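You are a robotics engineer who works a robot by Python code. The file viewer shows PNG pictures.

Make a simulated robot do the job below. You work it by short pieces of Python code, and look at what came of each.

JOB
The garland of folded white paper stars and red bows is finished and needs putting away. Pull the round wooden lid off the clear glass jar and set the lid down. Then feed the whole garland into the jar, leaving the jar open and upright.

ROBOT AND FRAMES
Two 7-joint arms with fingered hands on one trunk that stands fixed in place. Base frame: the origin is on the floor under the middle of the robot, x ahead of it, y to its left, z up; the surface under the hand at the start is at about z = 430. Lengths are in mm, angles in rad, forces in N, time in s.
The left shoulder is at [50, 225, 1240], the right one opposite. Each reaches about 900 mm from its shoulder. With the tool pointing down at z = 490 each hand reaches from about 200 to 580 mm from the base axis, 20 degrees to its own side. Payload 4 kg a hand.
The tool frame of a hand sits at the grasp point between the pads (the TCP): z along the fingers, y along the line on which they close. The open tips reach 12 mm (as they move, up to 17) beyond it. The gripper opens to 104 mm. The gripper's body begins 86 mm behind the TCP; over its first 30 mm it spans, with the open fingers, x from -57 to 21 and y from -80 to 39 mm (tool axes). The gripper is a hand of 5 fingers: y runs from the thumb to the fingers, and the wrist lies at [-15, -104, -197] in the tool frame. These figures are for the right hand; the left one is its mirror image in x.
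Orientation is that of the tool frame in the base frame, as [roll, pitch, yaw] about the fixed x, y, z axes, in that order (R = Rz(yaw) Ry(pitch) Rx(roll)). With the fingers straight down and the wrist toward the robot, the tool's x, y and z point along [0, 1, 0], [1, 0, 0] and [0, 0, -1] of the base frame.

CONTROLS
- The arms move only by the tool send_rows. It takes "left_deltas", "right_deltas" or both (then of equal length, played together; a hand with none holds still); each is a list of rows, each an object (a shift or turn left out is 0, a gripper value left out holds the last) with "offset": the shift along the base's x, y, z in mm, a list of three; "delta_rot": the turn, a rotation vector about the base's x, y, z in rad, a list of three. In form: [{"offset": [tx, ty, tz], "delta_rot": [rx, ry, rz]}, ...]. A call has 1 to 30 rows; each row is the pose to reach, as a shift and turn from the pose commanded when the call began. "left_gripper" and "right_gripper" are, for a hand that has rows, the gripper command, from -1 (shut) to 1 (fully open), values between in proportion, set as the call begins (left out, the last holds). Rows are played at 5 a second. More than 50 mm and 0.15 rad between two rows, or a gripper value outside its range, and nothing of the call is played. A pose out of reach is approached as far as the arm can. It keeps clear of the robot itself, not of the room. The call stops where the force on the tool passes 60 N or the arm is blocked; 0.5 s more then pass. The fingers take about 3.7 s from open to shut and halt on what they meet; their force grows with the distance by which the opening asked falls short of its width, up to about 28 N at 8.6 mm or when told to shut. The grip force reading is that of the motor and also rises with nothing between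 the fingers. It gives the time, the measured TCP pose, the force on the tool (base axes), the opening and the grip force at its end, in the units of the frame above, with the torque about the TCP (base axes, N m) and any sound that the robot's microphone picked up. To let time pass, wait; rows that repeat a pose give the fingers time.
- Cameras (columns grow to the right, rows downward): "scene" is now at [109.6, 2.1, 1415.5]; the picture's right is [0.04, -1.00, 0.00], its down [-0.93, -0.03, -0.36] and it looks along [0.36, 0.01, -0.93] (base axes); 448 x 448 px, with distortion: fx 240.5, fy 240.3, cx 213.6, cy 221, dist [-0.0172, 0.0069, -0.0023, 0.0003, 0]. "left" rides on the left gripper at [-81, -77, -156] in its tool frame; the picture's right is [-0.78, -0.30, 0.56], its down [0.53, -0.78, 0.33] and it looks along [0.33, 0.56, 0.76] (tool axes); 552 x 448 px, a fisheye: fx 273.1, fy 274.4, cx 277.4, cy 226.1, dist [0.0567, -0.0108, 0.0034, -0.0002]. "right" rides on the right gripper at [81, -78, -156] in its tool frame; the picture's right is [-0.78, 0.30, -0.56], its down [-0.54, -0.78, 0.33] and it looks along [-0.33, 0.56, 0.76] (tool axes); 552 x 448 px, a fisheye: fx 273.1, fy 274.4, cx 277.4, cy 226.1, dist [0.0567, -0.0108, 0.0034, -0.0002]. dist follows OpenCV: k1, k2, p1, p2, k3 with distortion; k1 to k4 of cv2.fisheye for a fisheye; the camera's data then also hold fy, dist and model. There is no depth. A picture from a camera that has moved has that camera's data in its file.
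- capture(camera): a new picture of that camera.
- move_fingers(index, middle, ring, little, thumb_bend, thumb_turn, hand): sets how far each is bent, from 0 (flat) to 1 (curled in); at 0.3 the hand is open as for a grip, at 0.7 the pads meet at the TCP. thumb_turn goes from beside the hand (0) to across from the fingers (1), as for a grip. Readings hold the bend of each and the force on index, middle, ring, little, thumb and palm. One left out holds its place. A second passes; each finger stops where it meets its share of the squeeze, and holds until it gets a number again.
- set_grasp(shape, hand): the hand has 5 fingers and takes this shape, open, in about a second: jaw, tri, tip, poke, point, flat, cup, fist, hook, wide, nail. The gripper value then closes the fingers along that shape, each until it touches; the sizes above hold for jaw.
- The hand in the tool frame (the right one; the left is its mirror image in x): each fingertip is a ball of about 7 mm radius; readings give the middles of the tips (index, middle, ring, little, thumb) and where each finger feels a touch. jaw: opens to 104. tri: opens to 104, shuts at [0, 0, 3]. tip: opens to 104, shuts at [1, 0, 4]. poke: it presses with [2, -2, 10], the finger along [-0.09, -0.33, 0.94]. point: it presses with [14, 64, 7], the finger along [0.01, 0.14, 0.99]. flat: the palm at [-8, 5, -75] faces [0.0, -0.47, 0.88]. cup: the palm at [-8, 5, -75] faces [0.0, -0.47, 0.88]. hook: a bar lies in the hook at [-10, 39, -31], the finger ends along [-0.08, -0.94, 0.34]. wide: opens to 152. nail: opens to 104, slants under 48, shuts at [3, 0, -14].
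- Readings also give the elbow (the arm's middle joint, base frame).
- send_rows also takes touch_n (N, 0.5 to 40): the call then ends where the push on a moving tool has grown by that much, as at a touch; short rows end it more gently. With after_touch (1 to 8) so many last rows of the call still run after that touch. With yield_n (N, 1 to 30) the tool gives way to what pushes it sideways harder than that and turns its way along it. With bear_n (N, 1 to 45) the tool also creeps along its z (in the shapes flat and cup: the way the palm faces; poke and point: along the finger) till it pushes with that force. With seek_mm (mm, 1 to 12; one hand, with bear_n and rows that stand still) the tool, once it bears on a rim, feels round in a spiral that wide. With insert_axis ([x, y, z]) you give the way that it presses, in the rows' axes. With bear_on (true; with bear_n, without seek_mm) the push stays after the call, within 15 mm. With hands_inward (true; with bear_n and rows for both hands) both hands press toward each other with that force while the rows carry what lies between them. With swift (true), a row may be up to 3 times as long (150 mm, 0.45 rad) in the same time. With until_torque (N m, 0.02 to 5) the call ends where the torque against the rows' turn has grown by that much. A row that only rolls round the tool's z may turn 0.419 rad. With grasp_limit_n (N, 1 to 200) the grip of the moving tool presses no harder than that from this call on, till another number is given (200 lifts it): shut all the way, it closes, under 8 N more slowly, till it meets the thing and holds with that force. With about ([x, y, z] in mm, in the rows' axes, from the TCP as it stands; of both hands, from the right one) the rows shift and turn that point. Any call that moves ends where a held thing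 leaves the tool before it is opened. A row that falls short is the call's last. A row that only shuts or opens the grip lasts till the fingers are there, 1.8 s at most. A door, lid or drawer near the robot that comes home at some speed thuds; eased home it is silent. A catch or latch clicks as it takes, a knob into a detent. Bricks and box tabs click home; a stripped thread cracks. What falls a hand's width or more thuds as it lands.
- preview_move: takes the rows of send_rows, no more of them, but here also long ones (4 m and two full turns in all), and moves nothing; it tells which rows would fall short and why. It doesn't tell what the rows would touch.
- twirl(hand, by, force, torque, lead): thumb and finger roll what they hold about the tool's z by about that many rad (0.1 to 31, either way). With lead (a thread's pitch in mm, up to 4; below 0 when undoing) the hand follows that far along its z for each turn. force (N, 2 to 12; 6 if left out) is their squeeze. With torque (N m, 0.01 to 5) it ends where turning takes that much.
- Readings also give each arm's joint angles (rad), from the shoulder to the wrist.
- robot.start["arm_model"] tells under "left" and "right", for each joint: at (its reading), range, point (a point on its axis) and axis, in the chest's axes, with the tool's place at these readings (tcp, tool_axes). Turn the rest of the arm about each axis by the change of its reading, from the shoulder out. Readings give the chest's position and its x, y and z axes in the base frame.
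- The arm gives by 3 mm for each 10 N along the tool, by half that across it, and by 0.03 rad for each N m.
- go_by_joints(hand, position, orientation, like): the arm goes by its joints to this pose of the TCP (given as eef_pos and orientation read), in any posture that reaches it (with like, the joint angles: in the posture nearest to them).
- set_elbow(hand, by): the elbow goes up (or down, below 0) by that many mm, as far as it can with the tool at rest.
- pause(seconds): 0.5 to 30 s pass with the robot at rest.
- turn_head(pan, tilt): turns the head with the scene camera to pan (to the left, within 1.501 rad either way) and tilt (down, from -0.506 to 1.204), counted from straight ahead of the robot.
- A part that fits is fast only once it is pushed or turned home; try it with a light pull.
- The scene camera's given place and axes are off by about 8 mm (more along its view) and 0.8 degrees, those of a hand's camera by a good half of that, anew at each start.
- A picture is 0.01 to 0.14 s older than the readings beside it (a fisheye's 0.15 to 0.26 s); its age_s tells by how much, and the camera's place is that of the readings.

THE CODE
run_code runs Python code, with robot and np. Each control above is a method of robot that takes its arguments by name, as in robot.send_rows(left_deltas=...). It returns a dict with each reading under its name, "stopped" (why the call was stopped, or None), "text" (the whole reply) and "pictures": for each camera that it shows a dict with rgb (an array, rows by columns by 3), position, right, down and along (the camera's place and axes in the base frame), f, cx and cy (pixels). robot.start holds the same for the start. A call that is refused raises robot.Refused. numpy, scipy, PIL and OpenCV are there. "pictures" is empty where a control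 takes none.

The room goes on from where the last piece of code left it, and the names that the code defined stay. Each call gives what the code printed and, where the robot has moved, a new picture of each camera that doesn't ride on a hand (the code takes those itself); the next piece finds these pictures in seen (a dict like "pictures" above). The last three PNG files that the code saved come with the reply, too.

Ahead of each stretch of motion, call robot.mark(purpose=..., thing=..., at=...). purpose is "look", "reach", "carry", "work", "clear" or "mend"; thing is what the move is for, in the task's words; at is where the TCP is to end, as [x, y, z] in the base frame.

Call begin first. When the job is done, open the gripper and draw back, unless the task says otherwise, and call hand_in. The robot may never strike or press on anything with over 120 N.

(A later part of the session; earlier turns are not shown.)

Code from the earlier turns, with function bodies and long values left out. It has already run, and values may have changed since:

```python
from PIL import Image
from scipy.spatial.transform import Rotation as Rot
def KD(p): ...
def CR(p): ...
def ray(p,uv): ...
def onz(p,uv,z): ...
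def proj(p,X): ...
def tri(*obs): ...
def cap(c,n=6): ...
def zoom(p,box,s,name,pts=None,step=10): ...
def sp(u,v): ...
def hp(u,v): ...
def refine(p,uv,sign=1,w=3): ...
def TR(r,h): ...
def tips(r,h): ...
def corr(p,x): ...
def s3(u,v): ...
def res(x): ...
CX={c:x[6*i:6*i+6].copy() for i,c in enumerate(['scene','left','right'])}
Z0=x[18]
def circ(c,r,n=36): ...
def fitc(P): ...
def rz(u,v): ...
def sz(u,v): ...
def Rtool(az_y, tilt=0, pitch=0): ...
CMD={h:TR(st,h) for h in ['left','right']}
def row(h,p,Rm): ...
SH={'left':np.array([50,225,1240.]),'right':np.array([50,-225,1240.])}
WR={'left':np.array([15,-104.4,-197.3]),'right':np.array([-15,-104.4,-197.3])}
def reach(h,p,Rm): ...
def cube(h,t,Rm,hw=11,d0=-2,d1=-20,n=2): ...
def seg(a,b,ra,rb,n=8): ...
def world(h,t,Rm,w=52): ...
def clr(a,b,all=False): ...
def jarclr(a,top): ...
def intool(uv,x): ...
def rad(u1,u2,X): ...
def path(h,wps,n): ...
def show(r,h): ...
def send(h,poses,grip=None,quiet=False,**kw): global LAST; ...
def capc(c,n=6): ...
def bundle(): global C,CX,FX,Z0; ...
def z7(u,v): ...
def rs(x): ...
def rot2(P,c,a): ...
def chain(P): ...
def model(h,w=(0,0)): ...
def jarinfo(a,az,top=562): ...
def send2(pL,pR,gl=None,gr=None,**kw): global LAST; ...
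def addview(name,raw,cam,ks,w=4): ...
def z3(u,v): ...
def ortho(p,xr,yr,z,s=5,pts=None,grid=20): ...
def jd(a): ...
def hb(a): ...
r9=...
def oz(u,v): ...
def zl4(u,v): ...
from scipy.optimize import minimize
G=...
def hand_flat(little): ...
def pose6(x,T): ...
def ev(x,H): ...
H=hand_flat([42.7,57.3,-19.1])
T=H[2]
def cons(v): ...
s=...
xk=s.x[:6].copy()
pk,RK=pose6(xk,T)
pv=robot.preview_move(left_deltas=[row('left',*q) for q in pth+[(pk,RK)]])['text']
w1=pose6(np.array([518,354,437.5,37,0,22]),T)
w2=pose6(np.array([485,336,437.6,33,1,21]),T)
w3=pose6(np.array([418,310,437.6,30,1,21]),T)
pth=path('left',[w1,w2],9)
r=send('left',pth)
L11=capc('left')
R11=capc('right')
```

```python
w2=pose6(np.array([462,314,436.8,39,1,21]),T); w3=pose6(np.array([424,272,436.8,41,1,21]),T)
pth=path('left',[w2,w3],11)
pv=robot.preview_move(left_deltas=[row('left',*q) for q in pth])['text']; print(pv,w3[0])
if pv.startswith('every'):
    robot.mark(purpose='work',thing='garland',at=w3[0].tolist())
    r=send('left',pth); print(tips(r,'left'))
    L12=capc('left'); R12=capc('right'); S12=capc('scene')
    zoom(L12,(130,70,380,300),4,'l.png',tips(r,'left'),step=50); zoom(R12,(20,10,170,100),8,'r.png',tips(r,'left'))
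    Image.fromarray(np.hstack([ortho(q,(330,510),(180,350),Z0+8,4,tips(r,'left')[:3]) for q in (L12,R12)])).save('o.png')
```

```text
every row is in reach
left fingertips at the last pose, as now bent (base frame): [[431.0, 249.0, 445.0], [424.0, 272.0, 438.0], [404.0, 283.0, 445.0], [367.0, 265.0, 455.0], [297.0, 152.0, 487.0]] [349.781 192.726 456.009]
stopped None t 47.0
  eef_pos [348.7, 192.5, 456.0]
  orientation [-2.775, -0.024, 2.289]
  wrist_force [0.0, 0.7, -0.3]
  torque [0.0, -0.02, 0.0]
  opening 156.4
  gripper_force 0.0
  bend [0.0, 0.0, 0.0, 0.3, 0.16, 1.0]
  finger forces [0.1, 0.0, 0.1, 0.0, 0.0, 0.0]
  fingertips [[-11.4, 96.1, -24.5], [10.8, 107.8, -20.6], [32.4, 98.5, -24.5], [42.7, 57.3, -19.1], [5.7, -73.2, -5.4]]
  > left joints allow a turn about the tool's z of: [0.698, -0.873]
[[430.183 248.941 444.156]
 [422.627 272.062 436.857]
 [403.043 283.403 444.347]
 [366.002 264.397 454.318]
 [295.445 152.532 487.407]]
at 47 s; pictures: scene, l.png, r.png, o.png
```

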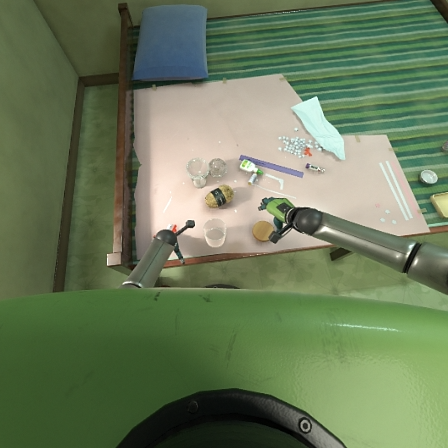

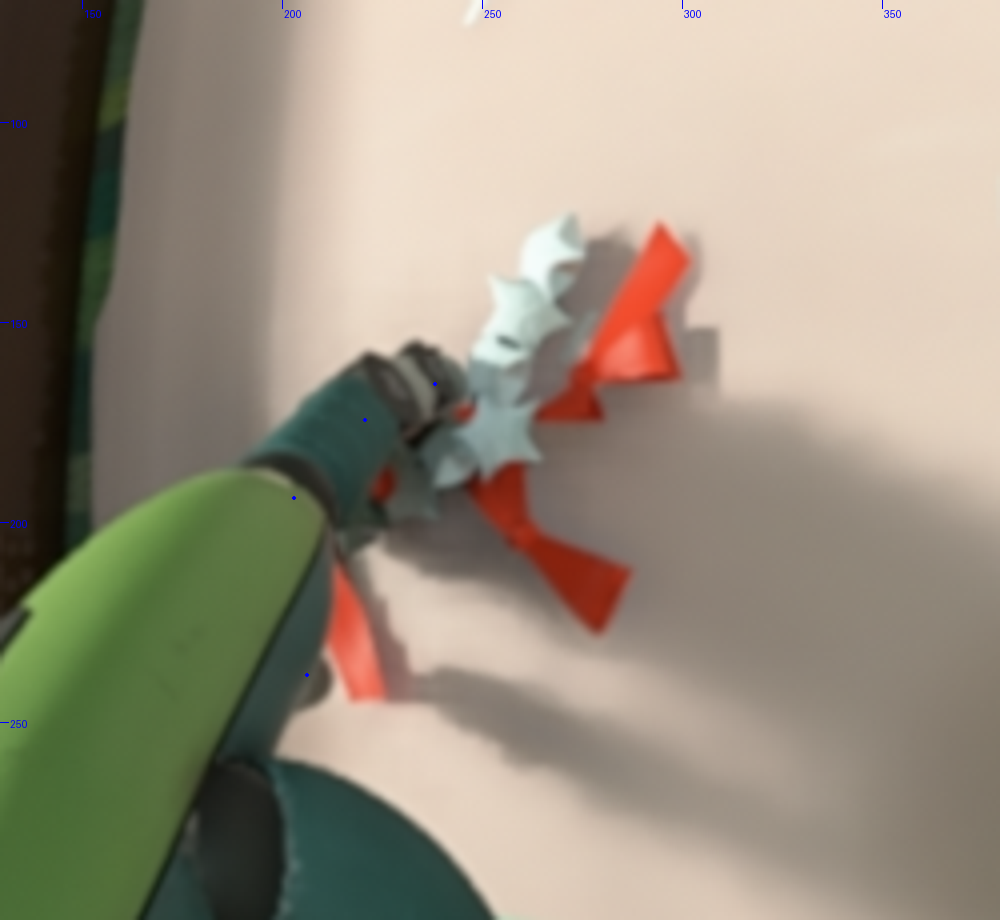

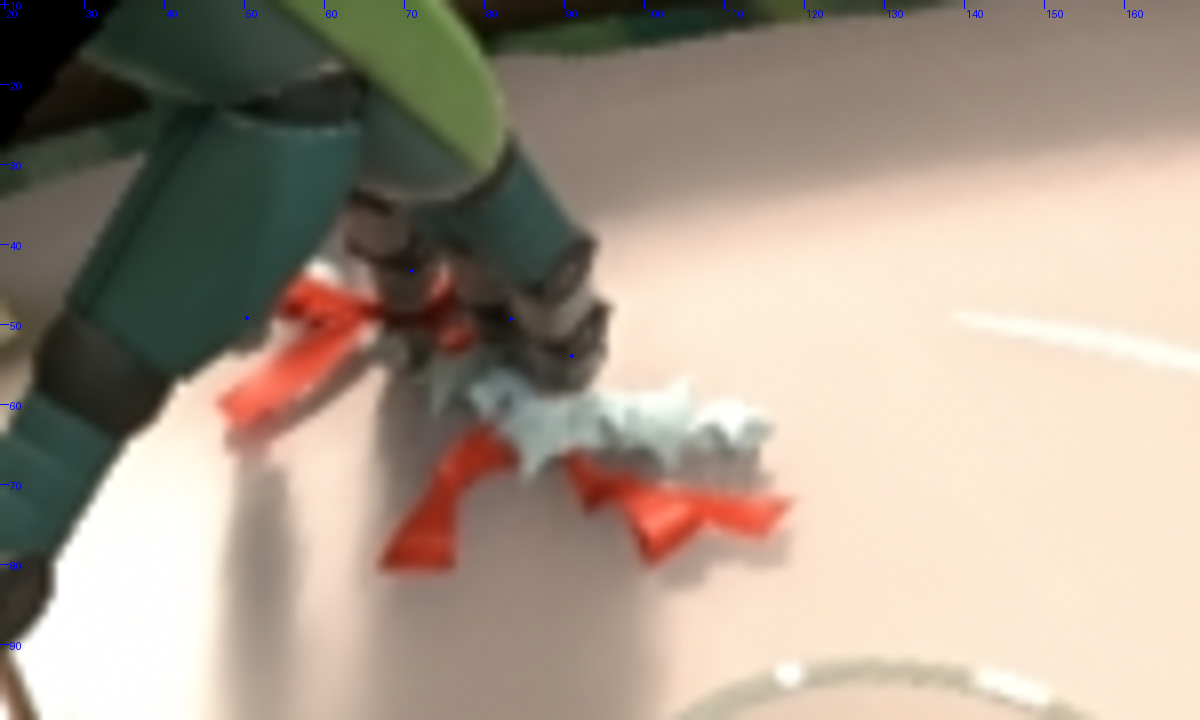

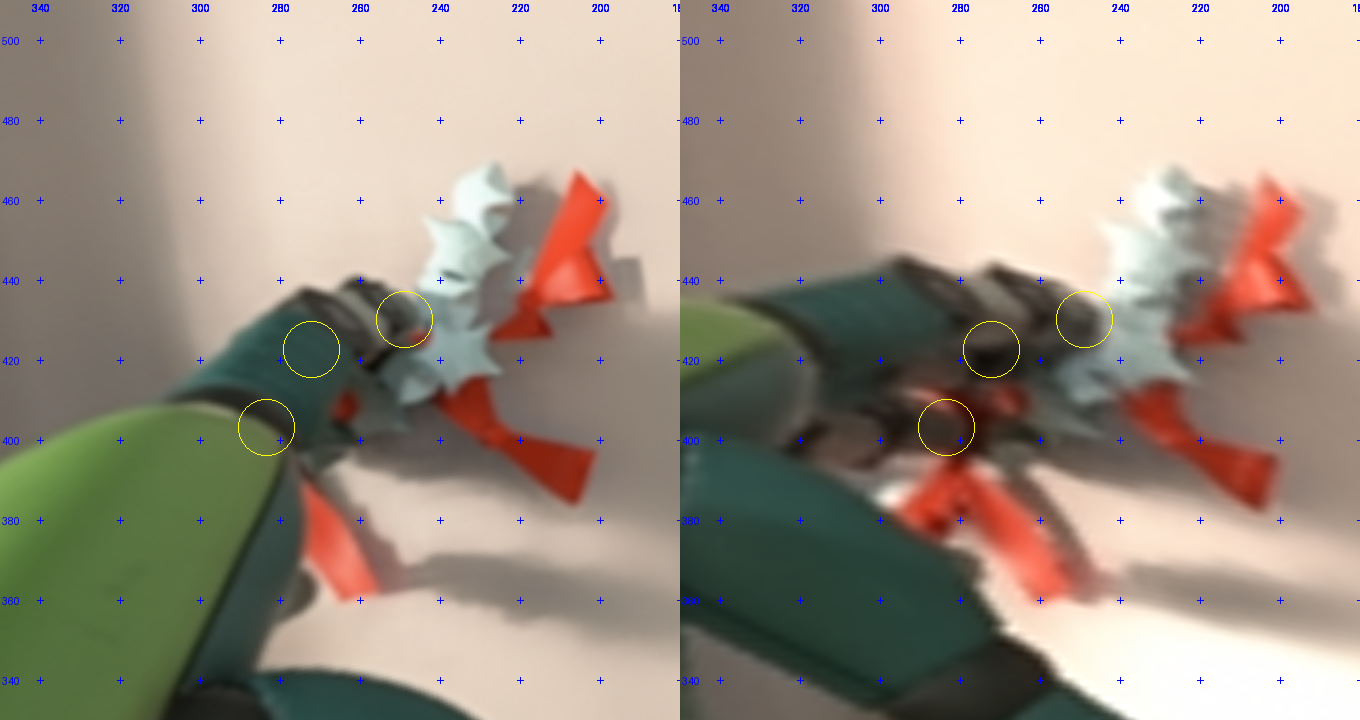

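```python
RP=Rtool(29); ph=np.array([387,290,478.])
p0,R0=CMD['left']
pth=path('left',[(p0+[7,6,8],R0),(p0+[16,25,24],Rtool(39,1,18)),(ph,RP)],9)
def wf(p,Rm): W=H[0].copy(); W[:,:3]=p+W[:,:3]@Rm.T; return W,H[1]
print([(hb(wf(*q)),round((wf(*q)[0][:,2]-H[0][:,3]).min())) for q in pth])
robot.mark(purpose='reach',thing='garland',at=[387,290,441])
r=send('left',pth,quiet=True); print(r['stopped'])
r=robot.set_grasp(shape='tip',hand='left'); show(r,'left')
L13raw=cap('left'); L13=corr(L13raw,CX['left']); R13=capc('right')
zoom(L13,(0,0,552,448),2,'l.png',tips(r,'left'),step=50)
Image.fromarray(np.hstack([ortho(q,(340,490),(190,330),Z0+8,5) for q in (L13,R13)])).save('o.png')
```

```text
[(96, 435), (88, 449), (77, 460), (66, 467), (55, 473), (44, 480), (36, 482), (29, 478), (25, 476)]
None
stopped None t 50.6
  eef_pos [386.2, 289.7, 477.8]
  orientation [-3.139, -0.004, 2.075]
  wrist_force [0.2, 0.2, 0.2]
  torque [-0.01, 0.01, -0.02]
  opening 90.9
  gripper_force 0.0
  bend [0.31, 0.92, 0.93, 0.92, 0.34, 0.99]
  finger forces [0.0, 0.0, 0.0, 0.1, 0.0, 0.0]
  fingertips [[0.0, 59.9, 2.1], [8.8, -2.9, -44.8], [25.1, -7.2, -53.1], [35.8, -9.5, -55.5], [-0.6, -59.7, 1.1]]
at 51 s; pictures: scene, l.png, o.png
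```

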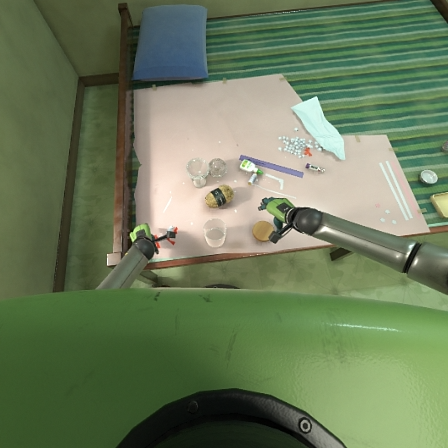

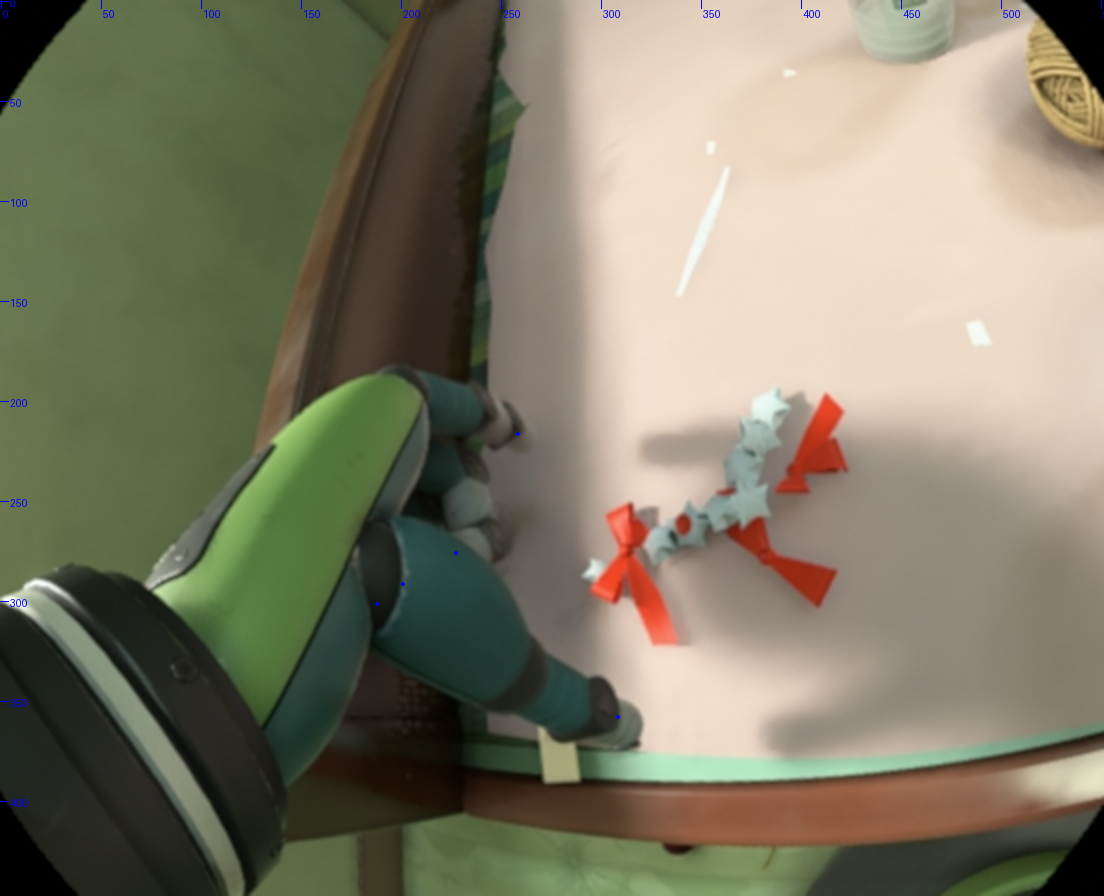

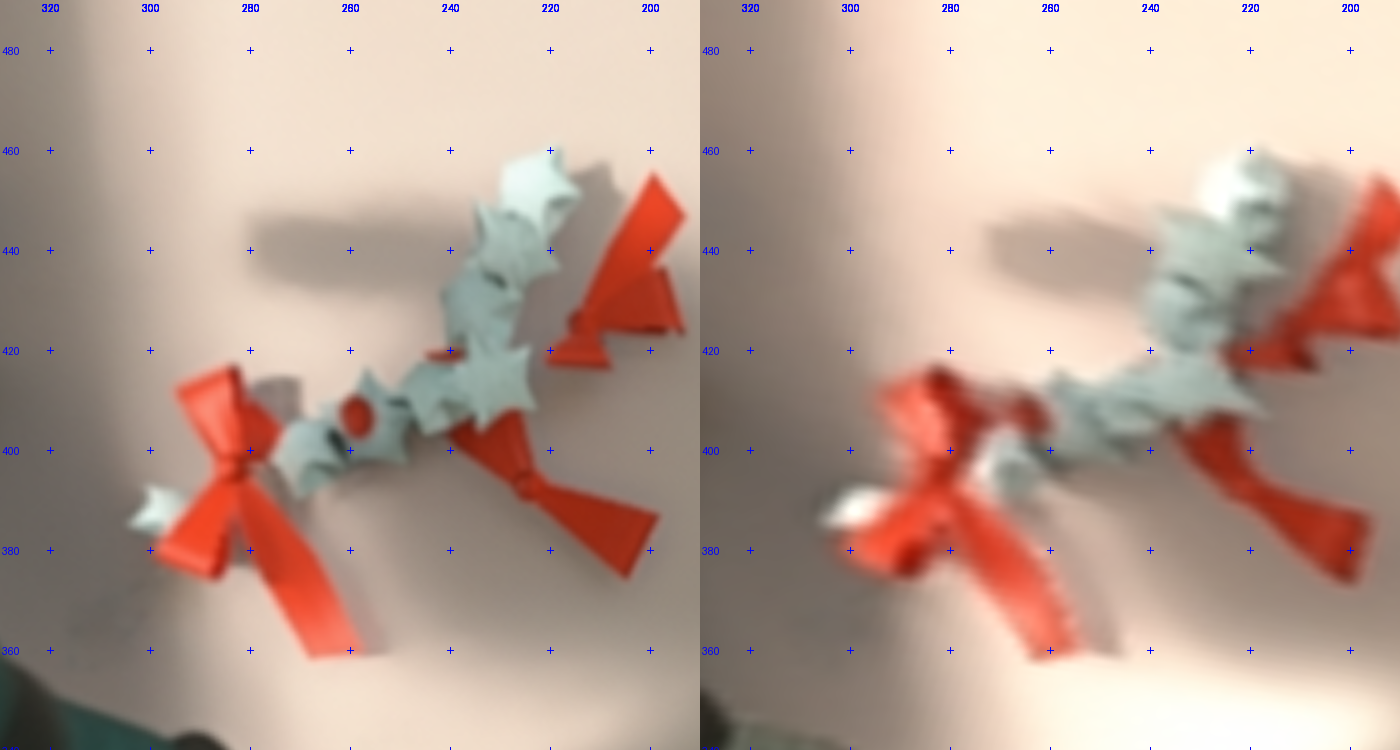

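```python
RP=Rtool(22); pg=np.array([399,268,442.3])+RP[:,0]*.7
robot.mark(purpose='reach',thing='garland',at=pg.tolist())
r=send('left',path('left',[(pg+[-3,5,24],Rtool(23)),(pg+[0,0,10],RP)],9),grip=-.36,grasp_limit_n=200,quiet=True); print(r['stopped'],r['left_opening'],r['left_eef_pos'])
r=send('left',[(pg+[0,0,z],RP) for z in (6,3,1,0)],touch_n=2); print(tips(r,'left'))
L14=capc('left'); R14=capc('right')
zoom(L14,(200,150,430,350),5,'l.png',np.r_[tips(r,'left')[[0,4]],[tips(r,'left')[[0,4]].mean(0)]],step=50)
zoom(R14,(20,10,150,100),8,'r.png',np.r_[tips(r,'left')[[0,4]],[tips(r,'left')[[0,4]].mean(0)]])
ortho(L14,(350,470),(190,320),Z0+8,7,tips(r,'left')[[0,4]]).save('o.png')
```

```text
None 32.3 [399.0, 267.9, 452.3]
stopped None t 54.4
  eef_pos [397.8, 268.0, 443.2]
  orientation [-3.138, -0.006, 1.959]
  wrist_force [-0.8, -0.8, 0.2]
  torque [-0.03, 0.03, 0.01]
  opening 32.3
  gripper_force 0.1
  bend [0.57, 0.93, 0.95, 0.96, 0.58, 1.0]
  finger forces [0.0, 0.1, 0.1, 0.1, 0.1, 0.1]
  fingertips [[0.3, 24.3, 4.4], [7.6, -3.9, -46.9], [26.3, -7.0, -54.8], [38.1, -7.4, -62.5], [-0.4, -23.5, 3.1]]
  > left joints allow a turn about the tool's z of: [1.222, -0.873]
[[420.153 277.495 438.715]
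 [391.576 273.361 490.158]
 [381.673 289.463 498.182]
 [376.879 300.201 505.954]
 [376.183 258.747 440.182]]
at 54 s; pictures: scene, l.png, r.png, o.png
```

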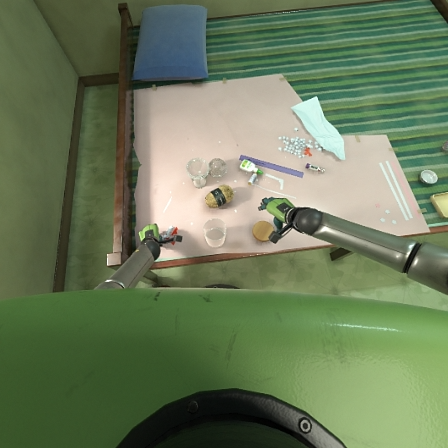

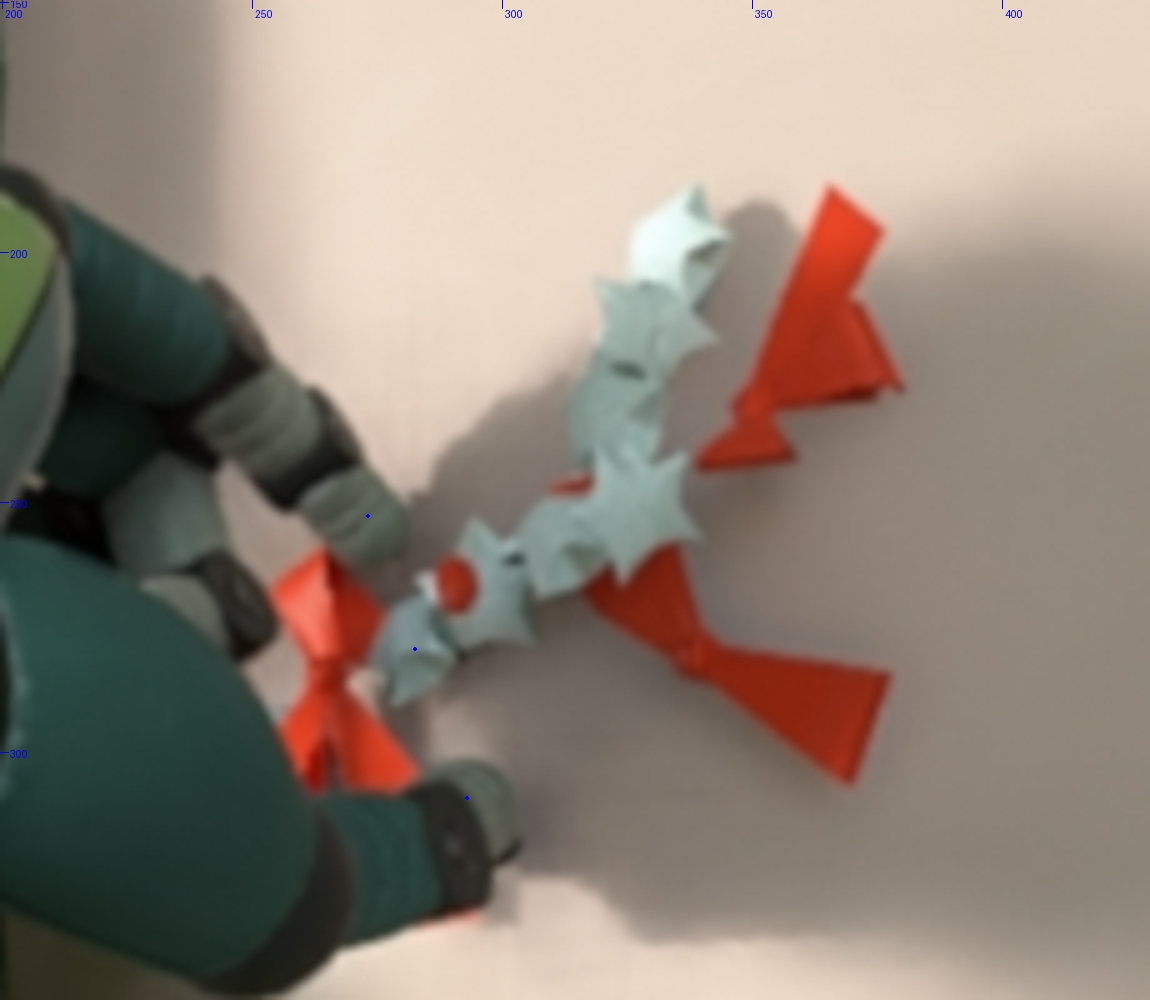

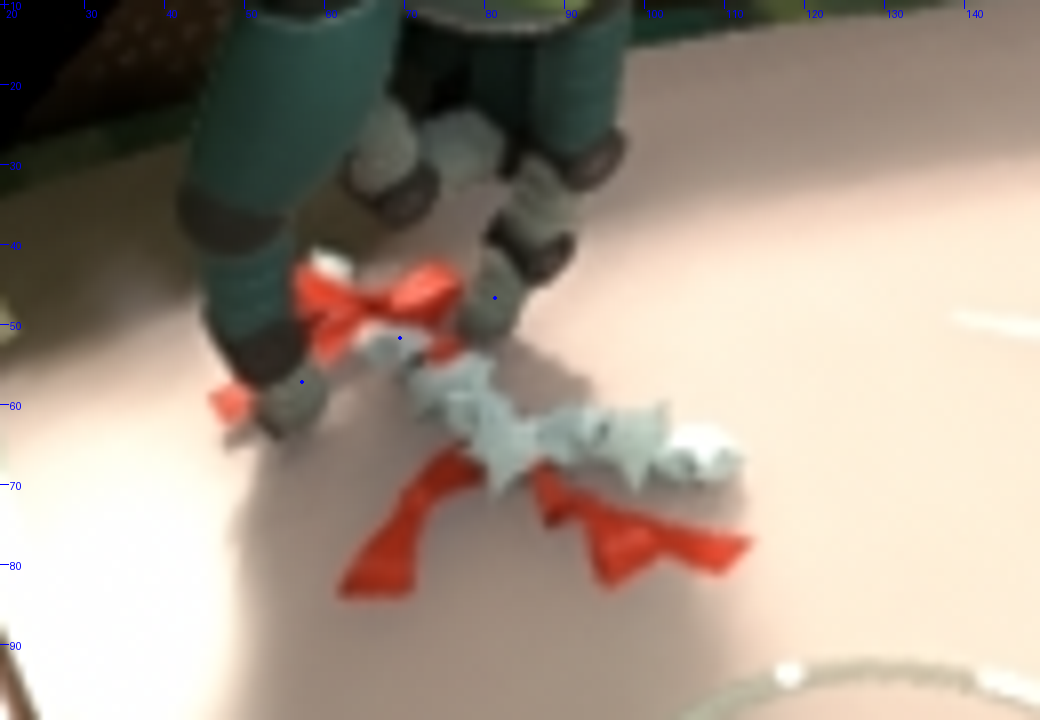

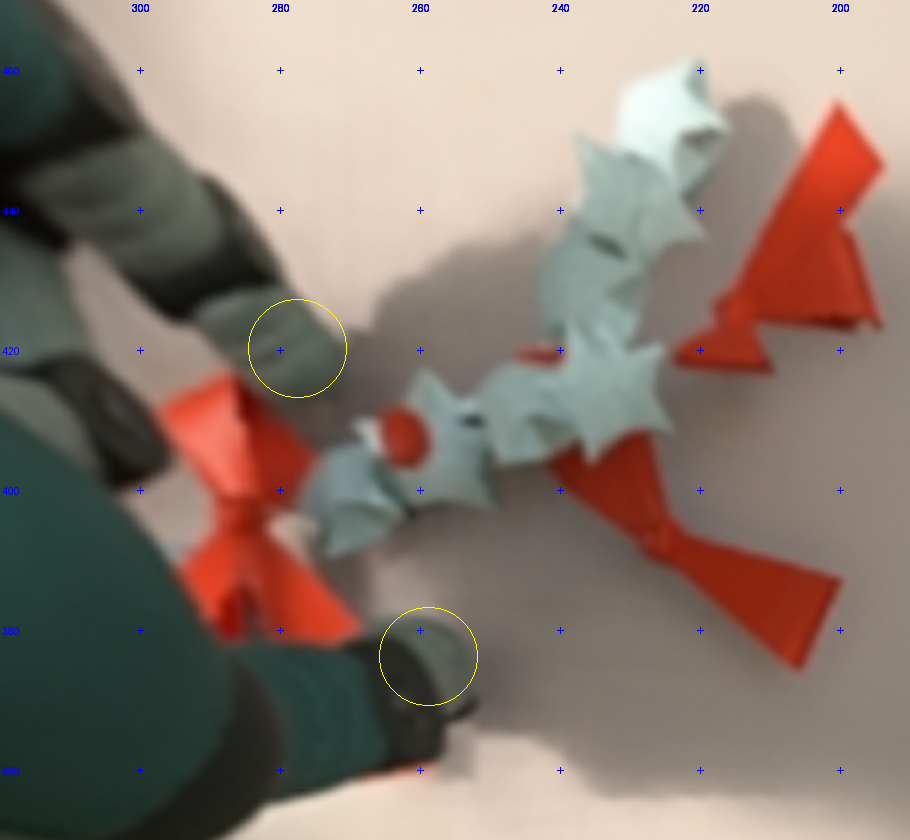

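```python
pg=pg+[0.3,0.5,-1.8]
r=send('left',[(pg,RP)]*8,grip=-1,grasp_limit_n=5); print(tips(r,'left')[[0,4]])
L15=capc('left')
zoom(L15,(200,150,430,350),5,'l.png',step=50)
```

```text
stopped None t 56.5
  eef_pos [401.4, 267.7, 441.6]
  orientation [3.141, -0.003, 1.957]
  wrist_force [0.9, -0.8, 5.3]
  torque [-0.03, -0.02, -0.01]
  opening 8.3
  gripper_force 5.7
  bend [0.66, 0.97, 1.0, 1.0, 0.66, 1.0]
  finger forces [9.3, 0.0, 0.0, 0.0, 5.9, 0.1]
  fingertips [[-0.7, 10.1, 4.2], [8.4, -3.9, -54.0], [25.0, -7.8, -63.1], [36.1, -8.6, -66.4], [0.3, -13.5, 3.0]]
  > left_mean force: [-0.28, -0.08, 5.1]
  > left_touch: [[-2.1, 7.5, 8.7], -, -, -, [0.0, -8.0, 3.3]]
  > right_mean force: [-0.05, -0.01, -0.03]
  > left joints allow a turn about the tool's z of: [1.222, -0.873]
[[411.017 270.869 437.404]
 [388.78  262.902 438.593]]
at 56 s; pictures: scene, l.png
```

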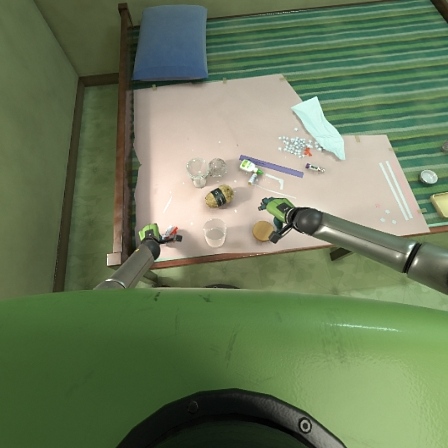

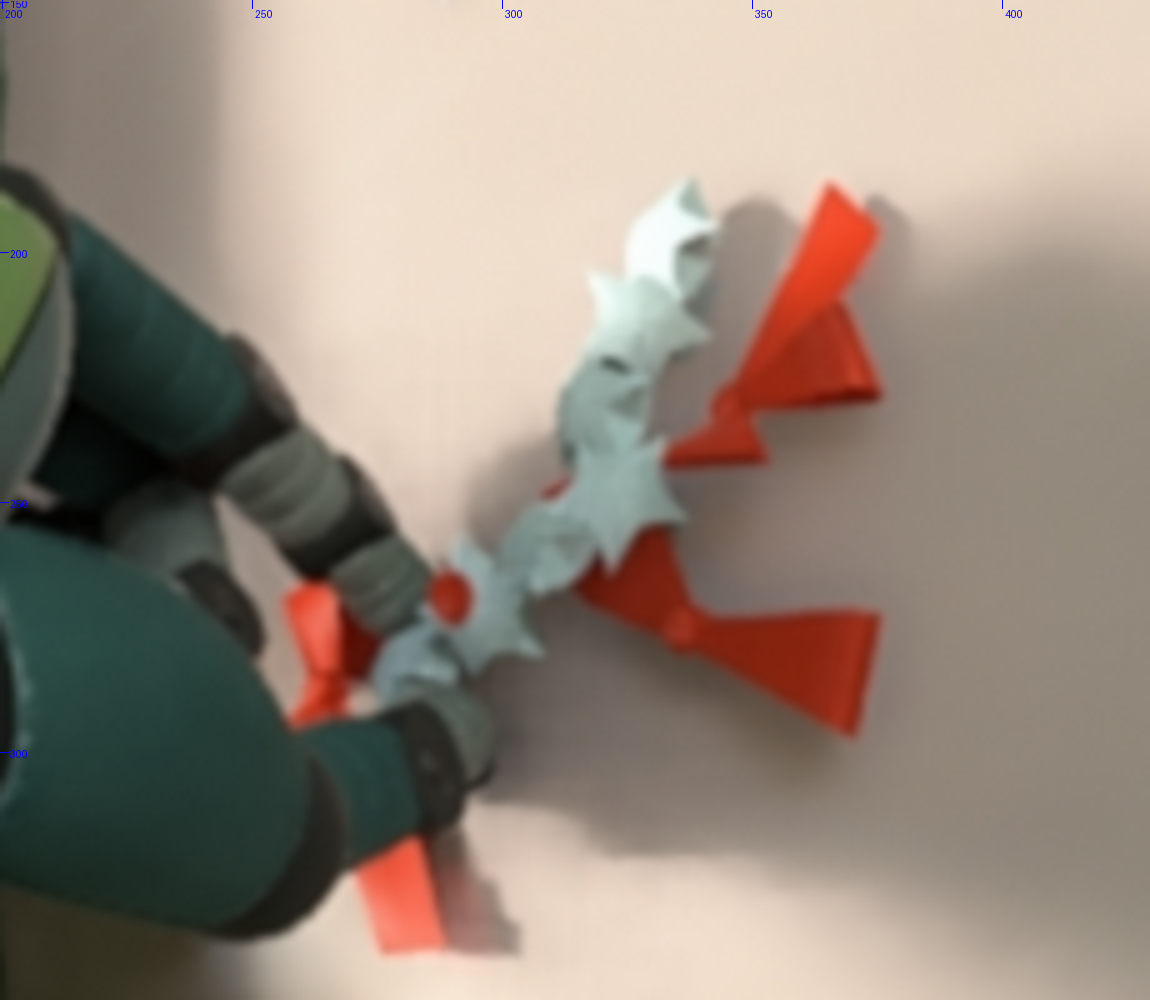

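```python
robot.mark(purpose='carry',thing='garland',at=[416,32,540])
r=send('left',path('left',[(pg+[0,-2,20],RP),((408,235,565),RP)],12))
L16=capc('left'); R16=capc('right'); S16=capc('scene')
zoom(L16,(200,150,430,350),5,'l.png',step=50); zoom(R16,(0,0,250,220),4,'r.png',step=50); zoom(S16,(120,180,240,270),9,'s.png',step=50)
```

```text
stopped stopped in row 12 (left hand): the held thing left the tool; the commanded pose is now the measured one t 59.1
  eef_pos [407.1, 236.4, 563.7]
  orientation [-3.141, -0.005, 1.959]
  wrist_force [0.1, -0.1, 0.0]
  torque [0.0, 0.02, -0.01]
  opening 0.6
  gripper_force 0.0
  bend [0.67, 0.95, 0.96, 0.97, 0.69, 1.0]
  finger forces [0.0, 0.1, 0.0, 0.0, 0.0, 0.1]
  fingertips [[-1.0, 8.1, 6.0], [9.6, -4.3, -49.6], [24.5, -6.9, -56.7], [36.3, -8.5, -64.1], [0.2, -8.8, 3.4]]
  > left joints allow a turn about the tool's z of: [6.109, -1.222]
  > stopped in row 12 (left hand): the held thing left the tool; the commanded pose is now the measured one
at 59 s; pictures: scene, l.png, r.png, s.png
```

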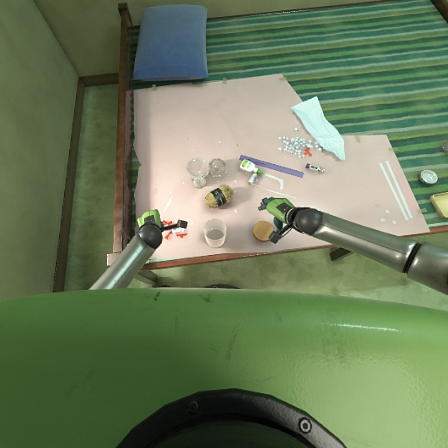

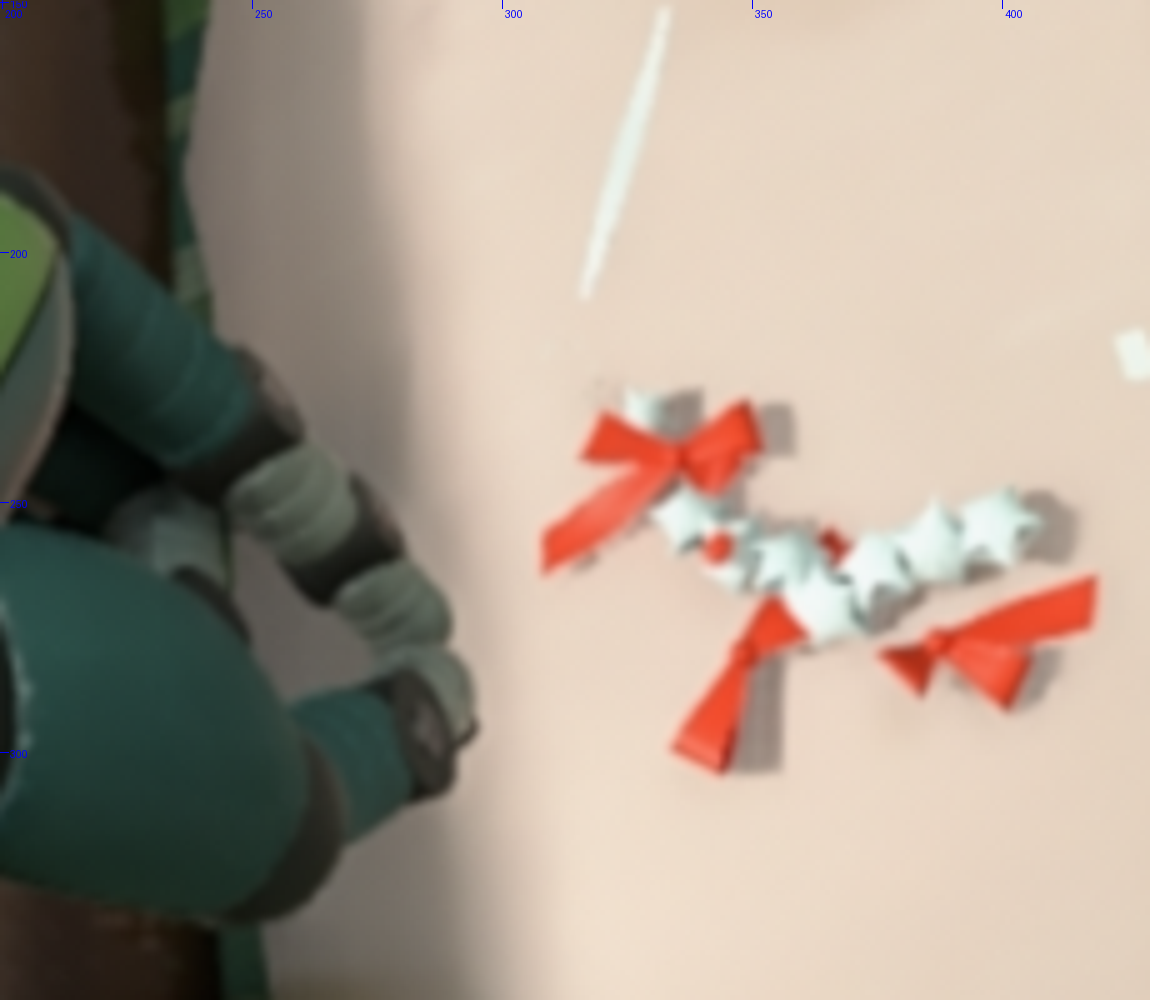

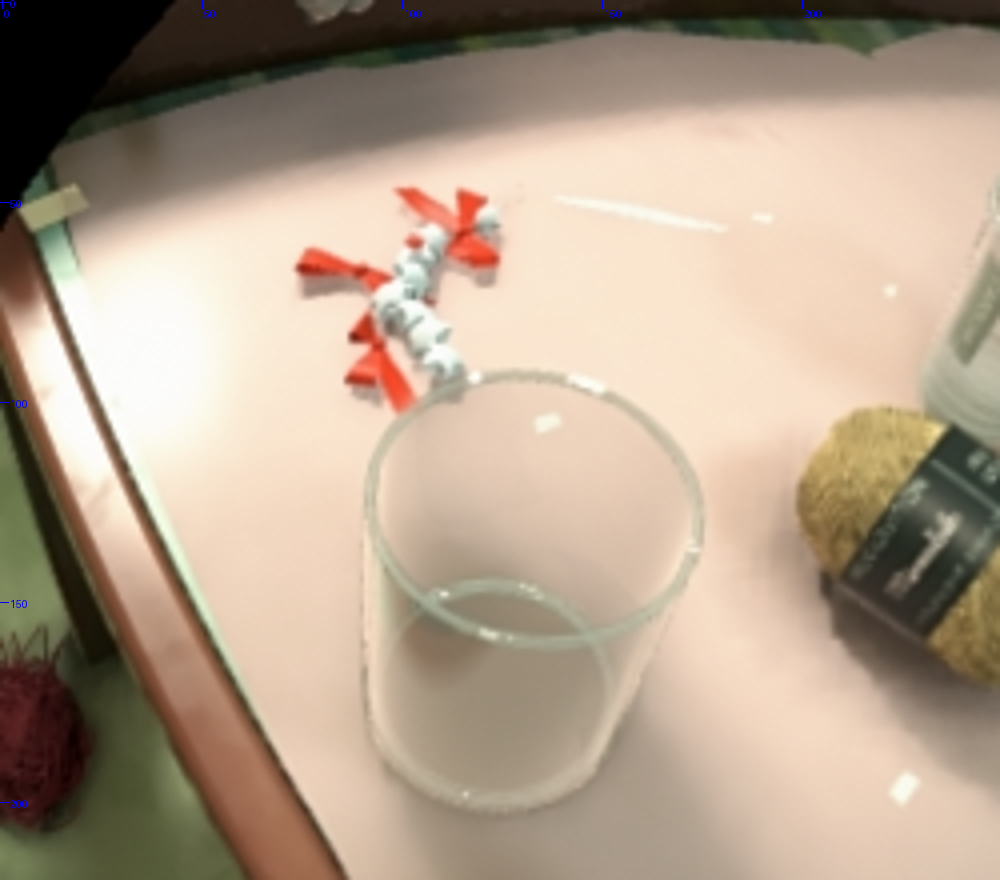

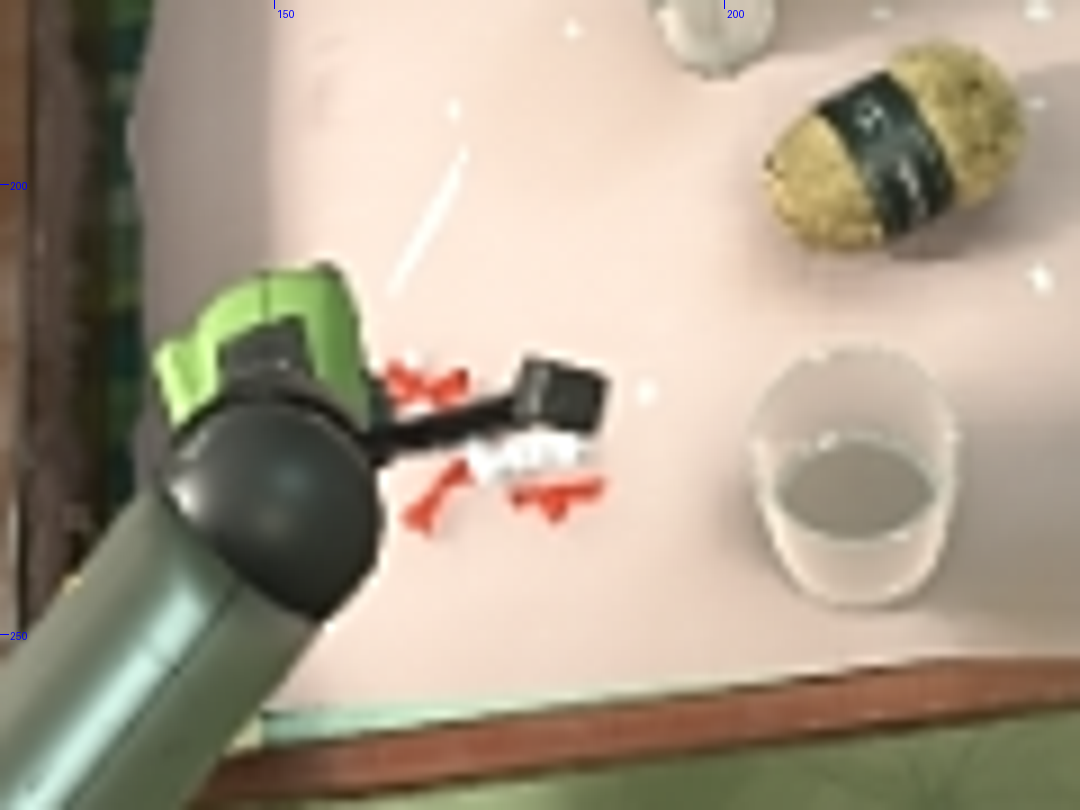

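```python
r16=r
Image.fromarray(np.hstack([ortho(q,(370,510),(140,290),Z0+8,5) for q in (L16,R16)])).save('o.png')
t14=np.array([397.8,268.0,443.2]); Rm14=Rot.from_euler('xyz',[-3.138,-0.006,1.959]).as_matrix()
def a5(u,v): return (200+u/5-.5,150+v/5-.5)
def a8(u,v): return (20+u/8-.5,10+v/8-.5)
for n,a,b in [('itip',(365,520),(490,305)),('iDIP',(305,455),(530,250)),('iPIP',(228,355),(582,155)),('ttip',(468,805),(295,400)),('tIP',(455,845),(258,350)),('tMCP',(300,855),(235,215))]:
    X,e_=tri((L14,a5(*a)),(R14,a8(*b))); print(n,(X-t14)@Rm14,e_)
```

```text
itip [ 2.965 25.68   8.226] [0.6, 0.6]
iDIP [ 4.135 35.607 -1.503] [0.6, 0.6]
iPIP [ -4.264  38.487 -29.265] [0.3, 0.3]
ttip [  4.37  -21.911  11.705] [0.3, 0.3]
tIP [ -4.424 -34.735 -13.402] [1.2, 1.2]
tMCP [ -3.991 -38.863 -46.385] [1.9, 1.9]
at 59 s; pictures: o.png
```

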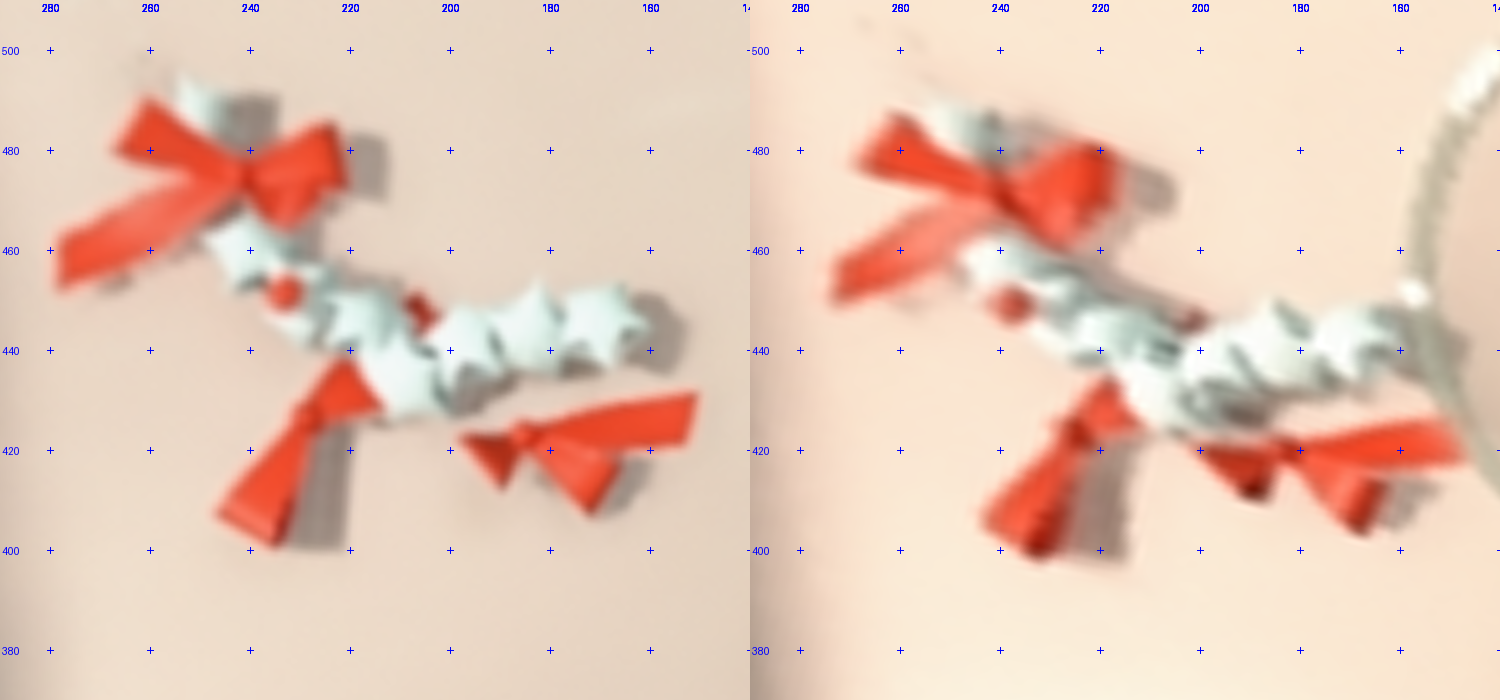

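```python
RP=Rtool(-7,0,-3); pg=np.array([438,206,442.])
robot.mark(purpose='mend',thing='garland',at=pg.tolist())
r=robot.set_grasp(shape='tri',hand='left')
print(reach('left',pg-[0,0,2],RP))
r=send('left',path('left',[(pg+[-3,3,55],Rtool(-5,0,-3)),(pg+[0,0,26],RP)],10),grip=-.12,grasp_limit_n=200); print(tips(r,'left'))
L17=capc('left'); R17=capc('right'); r17=r
Tt=tips(r,'left')[[0,1,4]]
Image.fromarray(np.hstack([ortho(q,(380,510),(140,290),Z0+8,5,Tt) for q in (L17,R17)])).save('o.png')
zoom(L17,(210,190,410,370),6,'l.png',step=50); zoom(R17,(60,20,160,110),11,'r.png',step=50)
```

```text
668.2
stopped None t 62.5
  eef_pos [438.8, 205.3, 468.4]
  orientation [3.089, -0.003, 1.448]
  wrist_force [0.3, 0.3, -0.4]
  torque [-0.01, -0.04, -0.01]
  opening 45.5
  gripper_force 0.1
  bend [0.53, 0.52, 0.95, 0.96, 0.52, 1.0]
  finger forces [0.0, 0.0, 0.0, 0.0, 0.0, 0.0]
  fingertips [[-8.2, 30.2, 3.4], [8.8, 30.3, 4.0], [25.0, -7.4, -55.7], [36.1, -8.0, -61.7], [-0.5, -31.5, 3.4]]
  > left joints allow a turn about the tool's z of: [1.047, -0.698]
[[467.905 193.451 466.568]
 [470.118 210.309 466.025]
 [431.602 231.211 523.709]
 [432.051 242.322 529.702]
 [407.698 208.65  463.347]]
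at 63 s; pictures: scene, o.png, l.png, r.png
```

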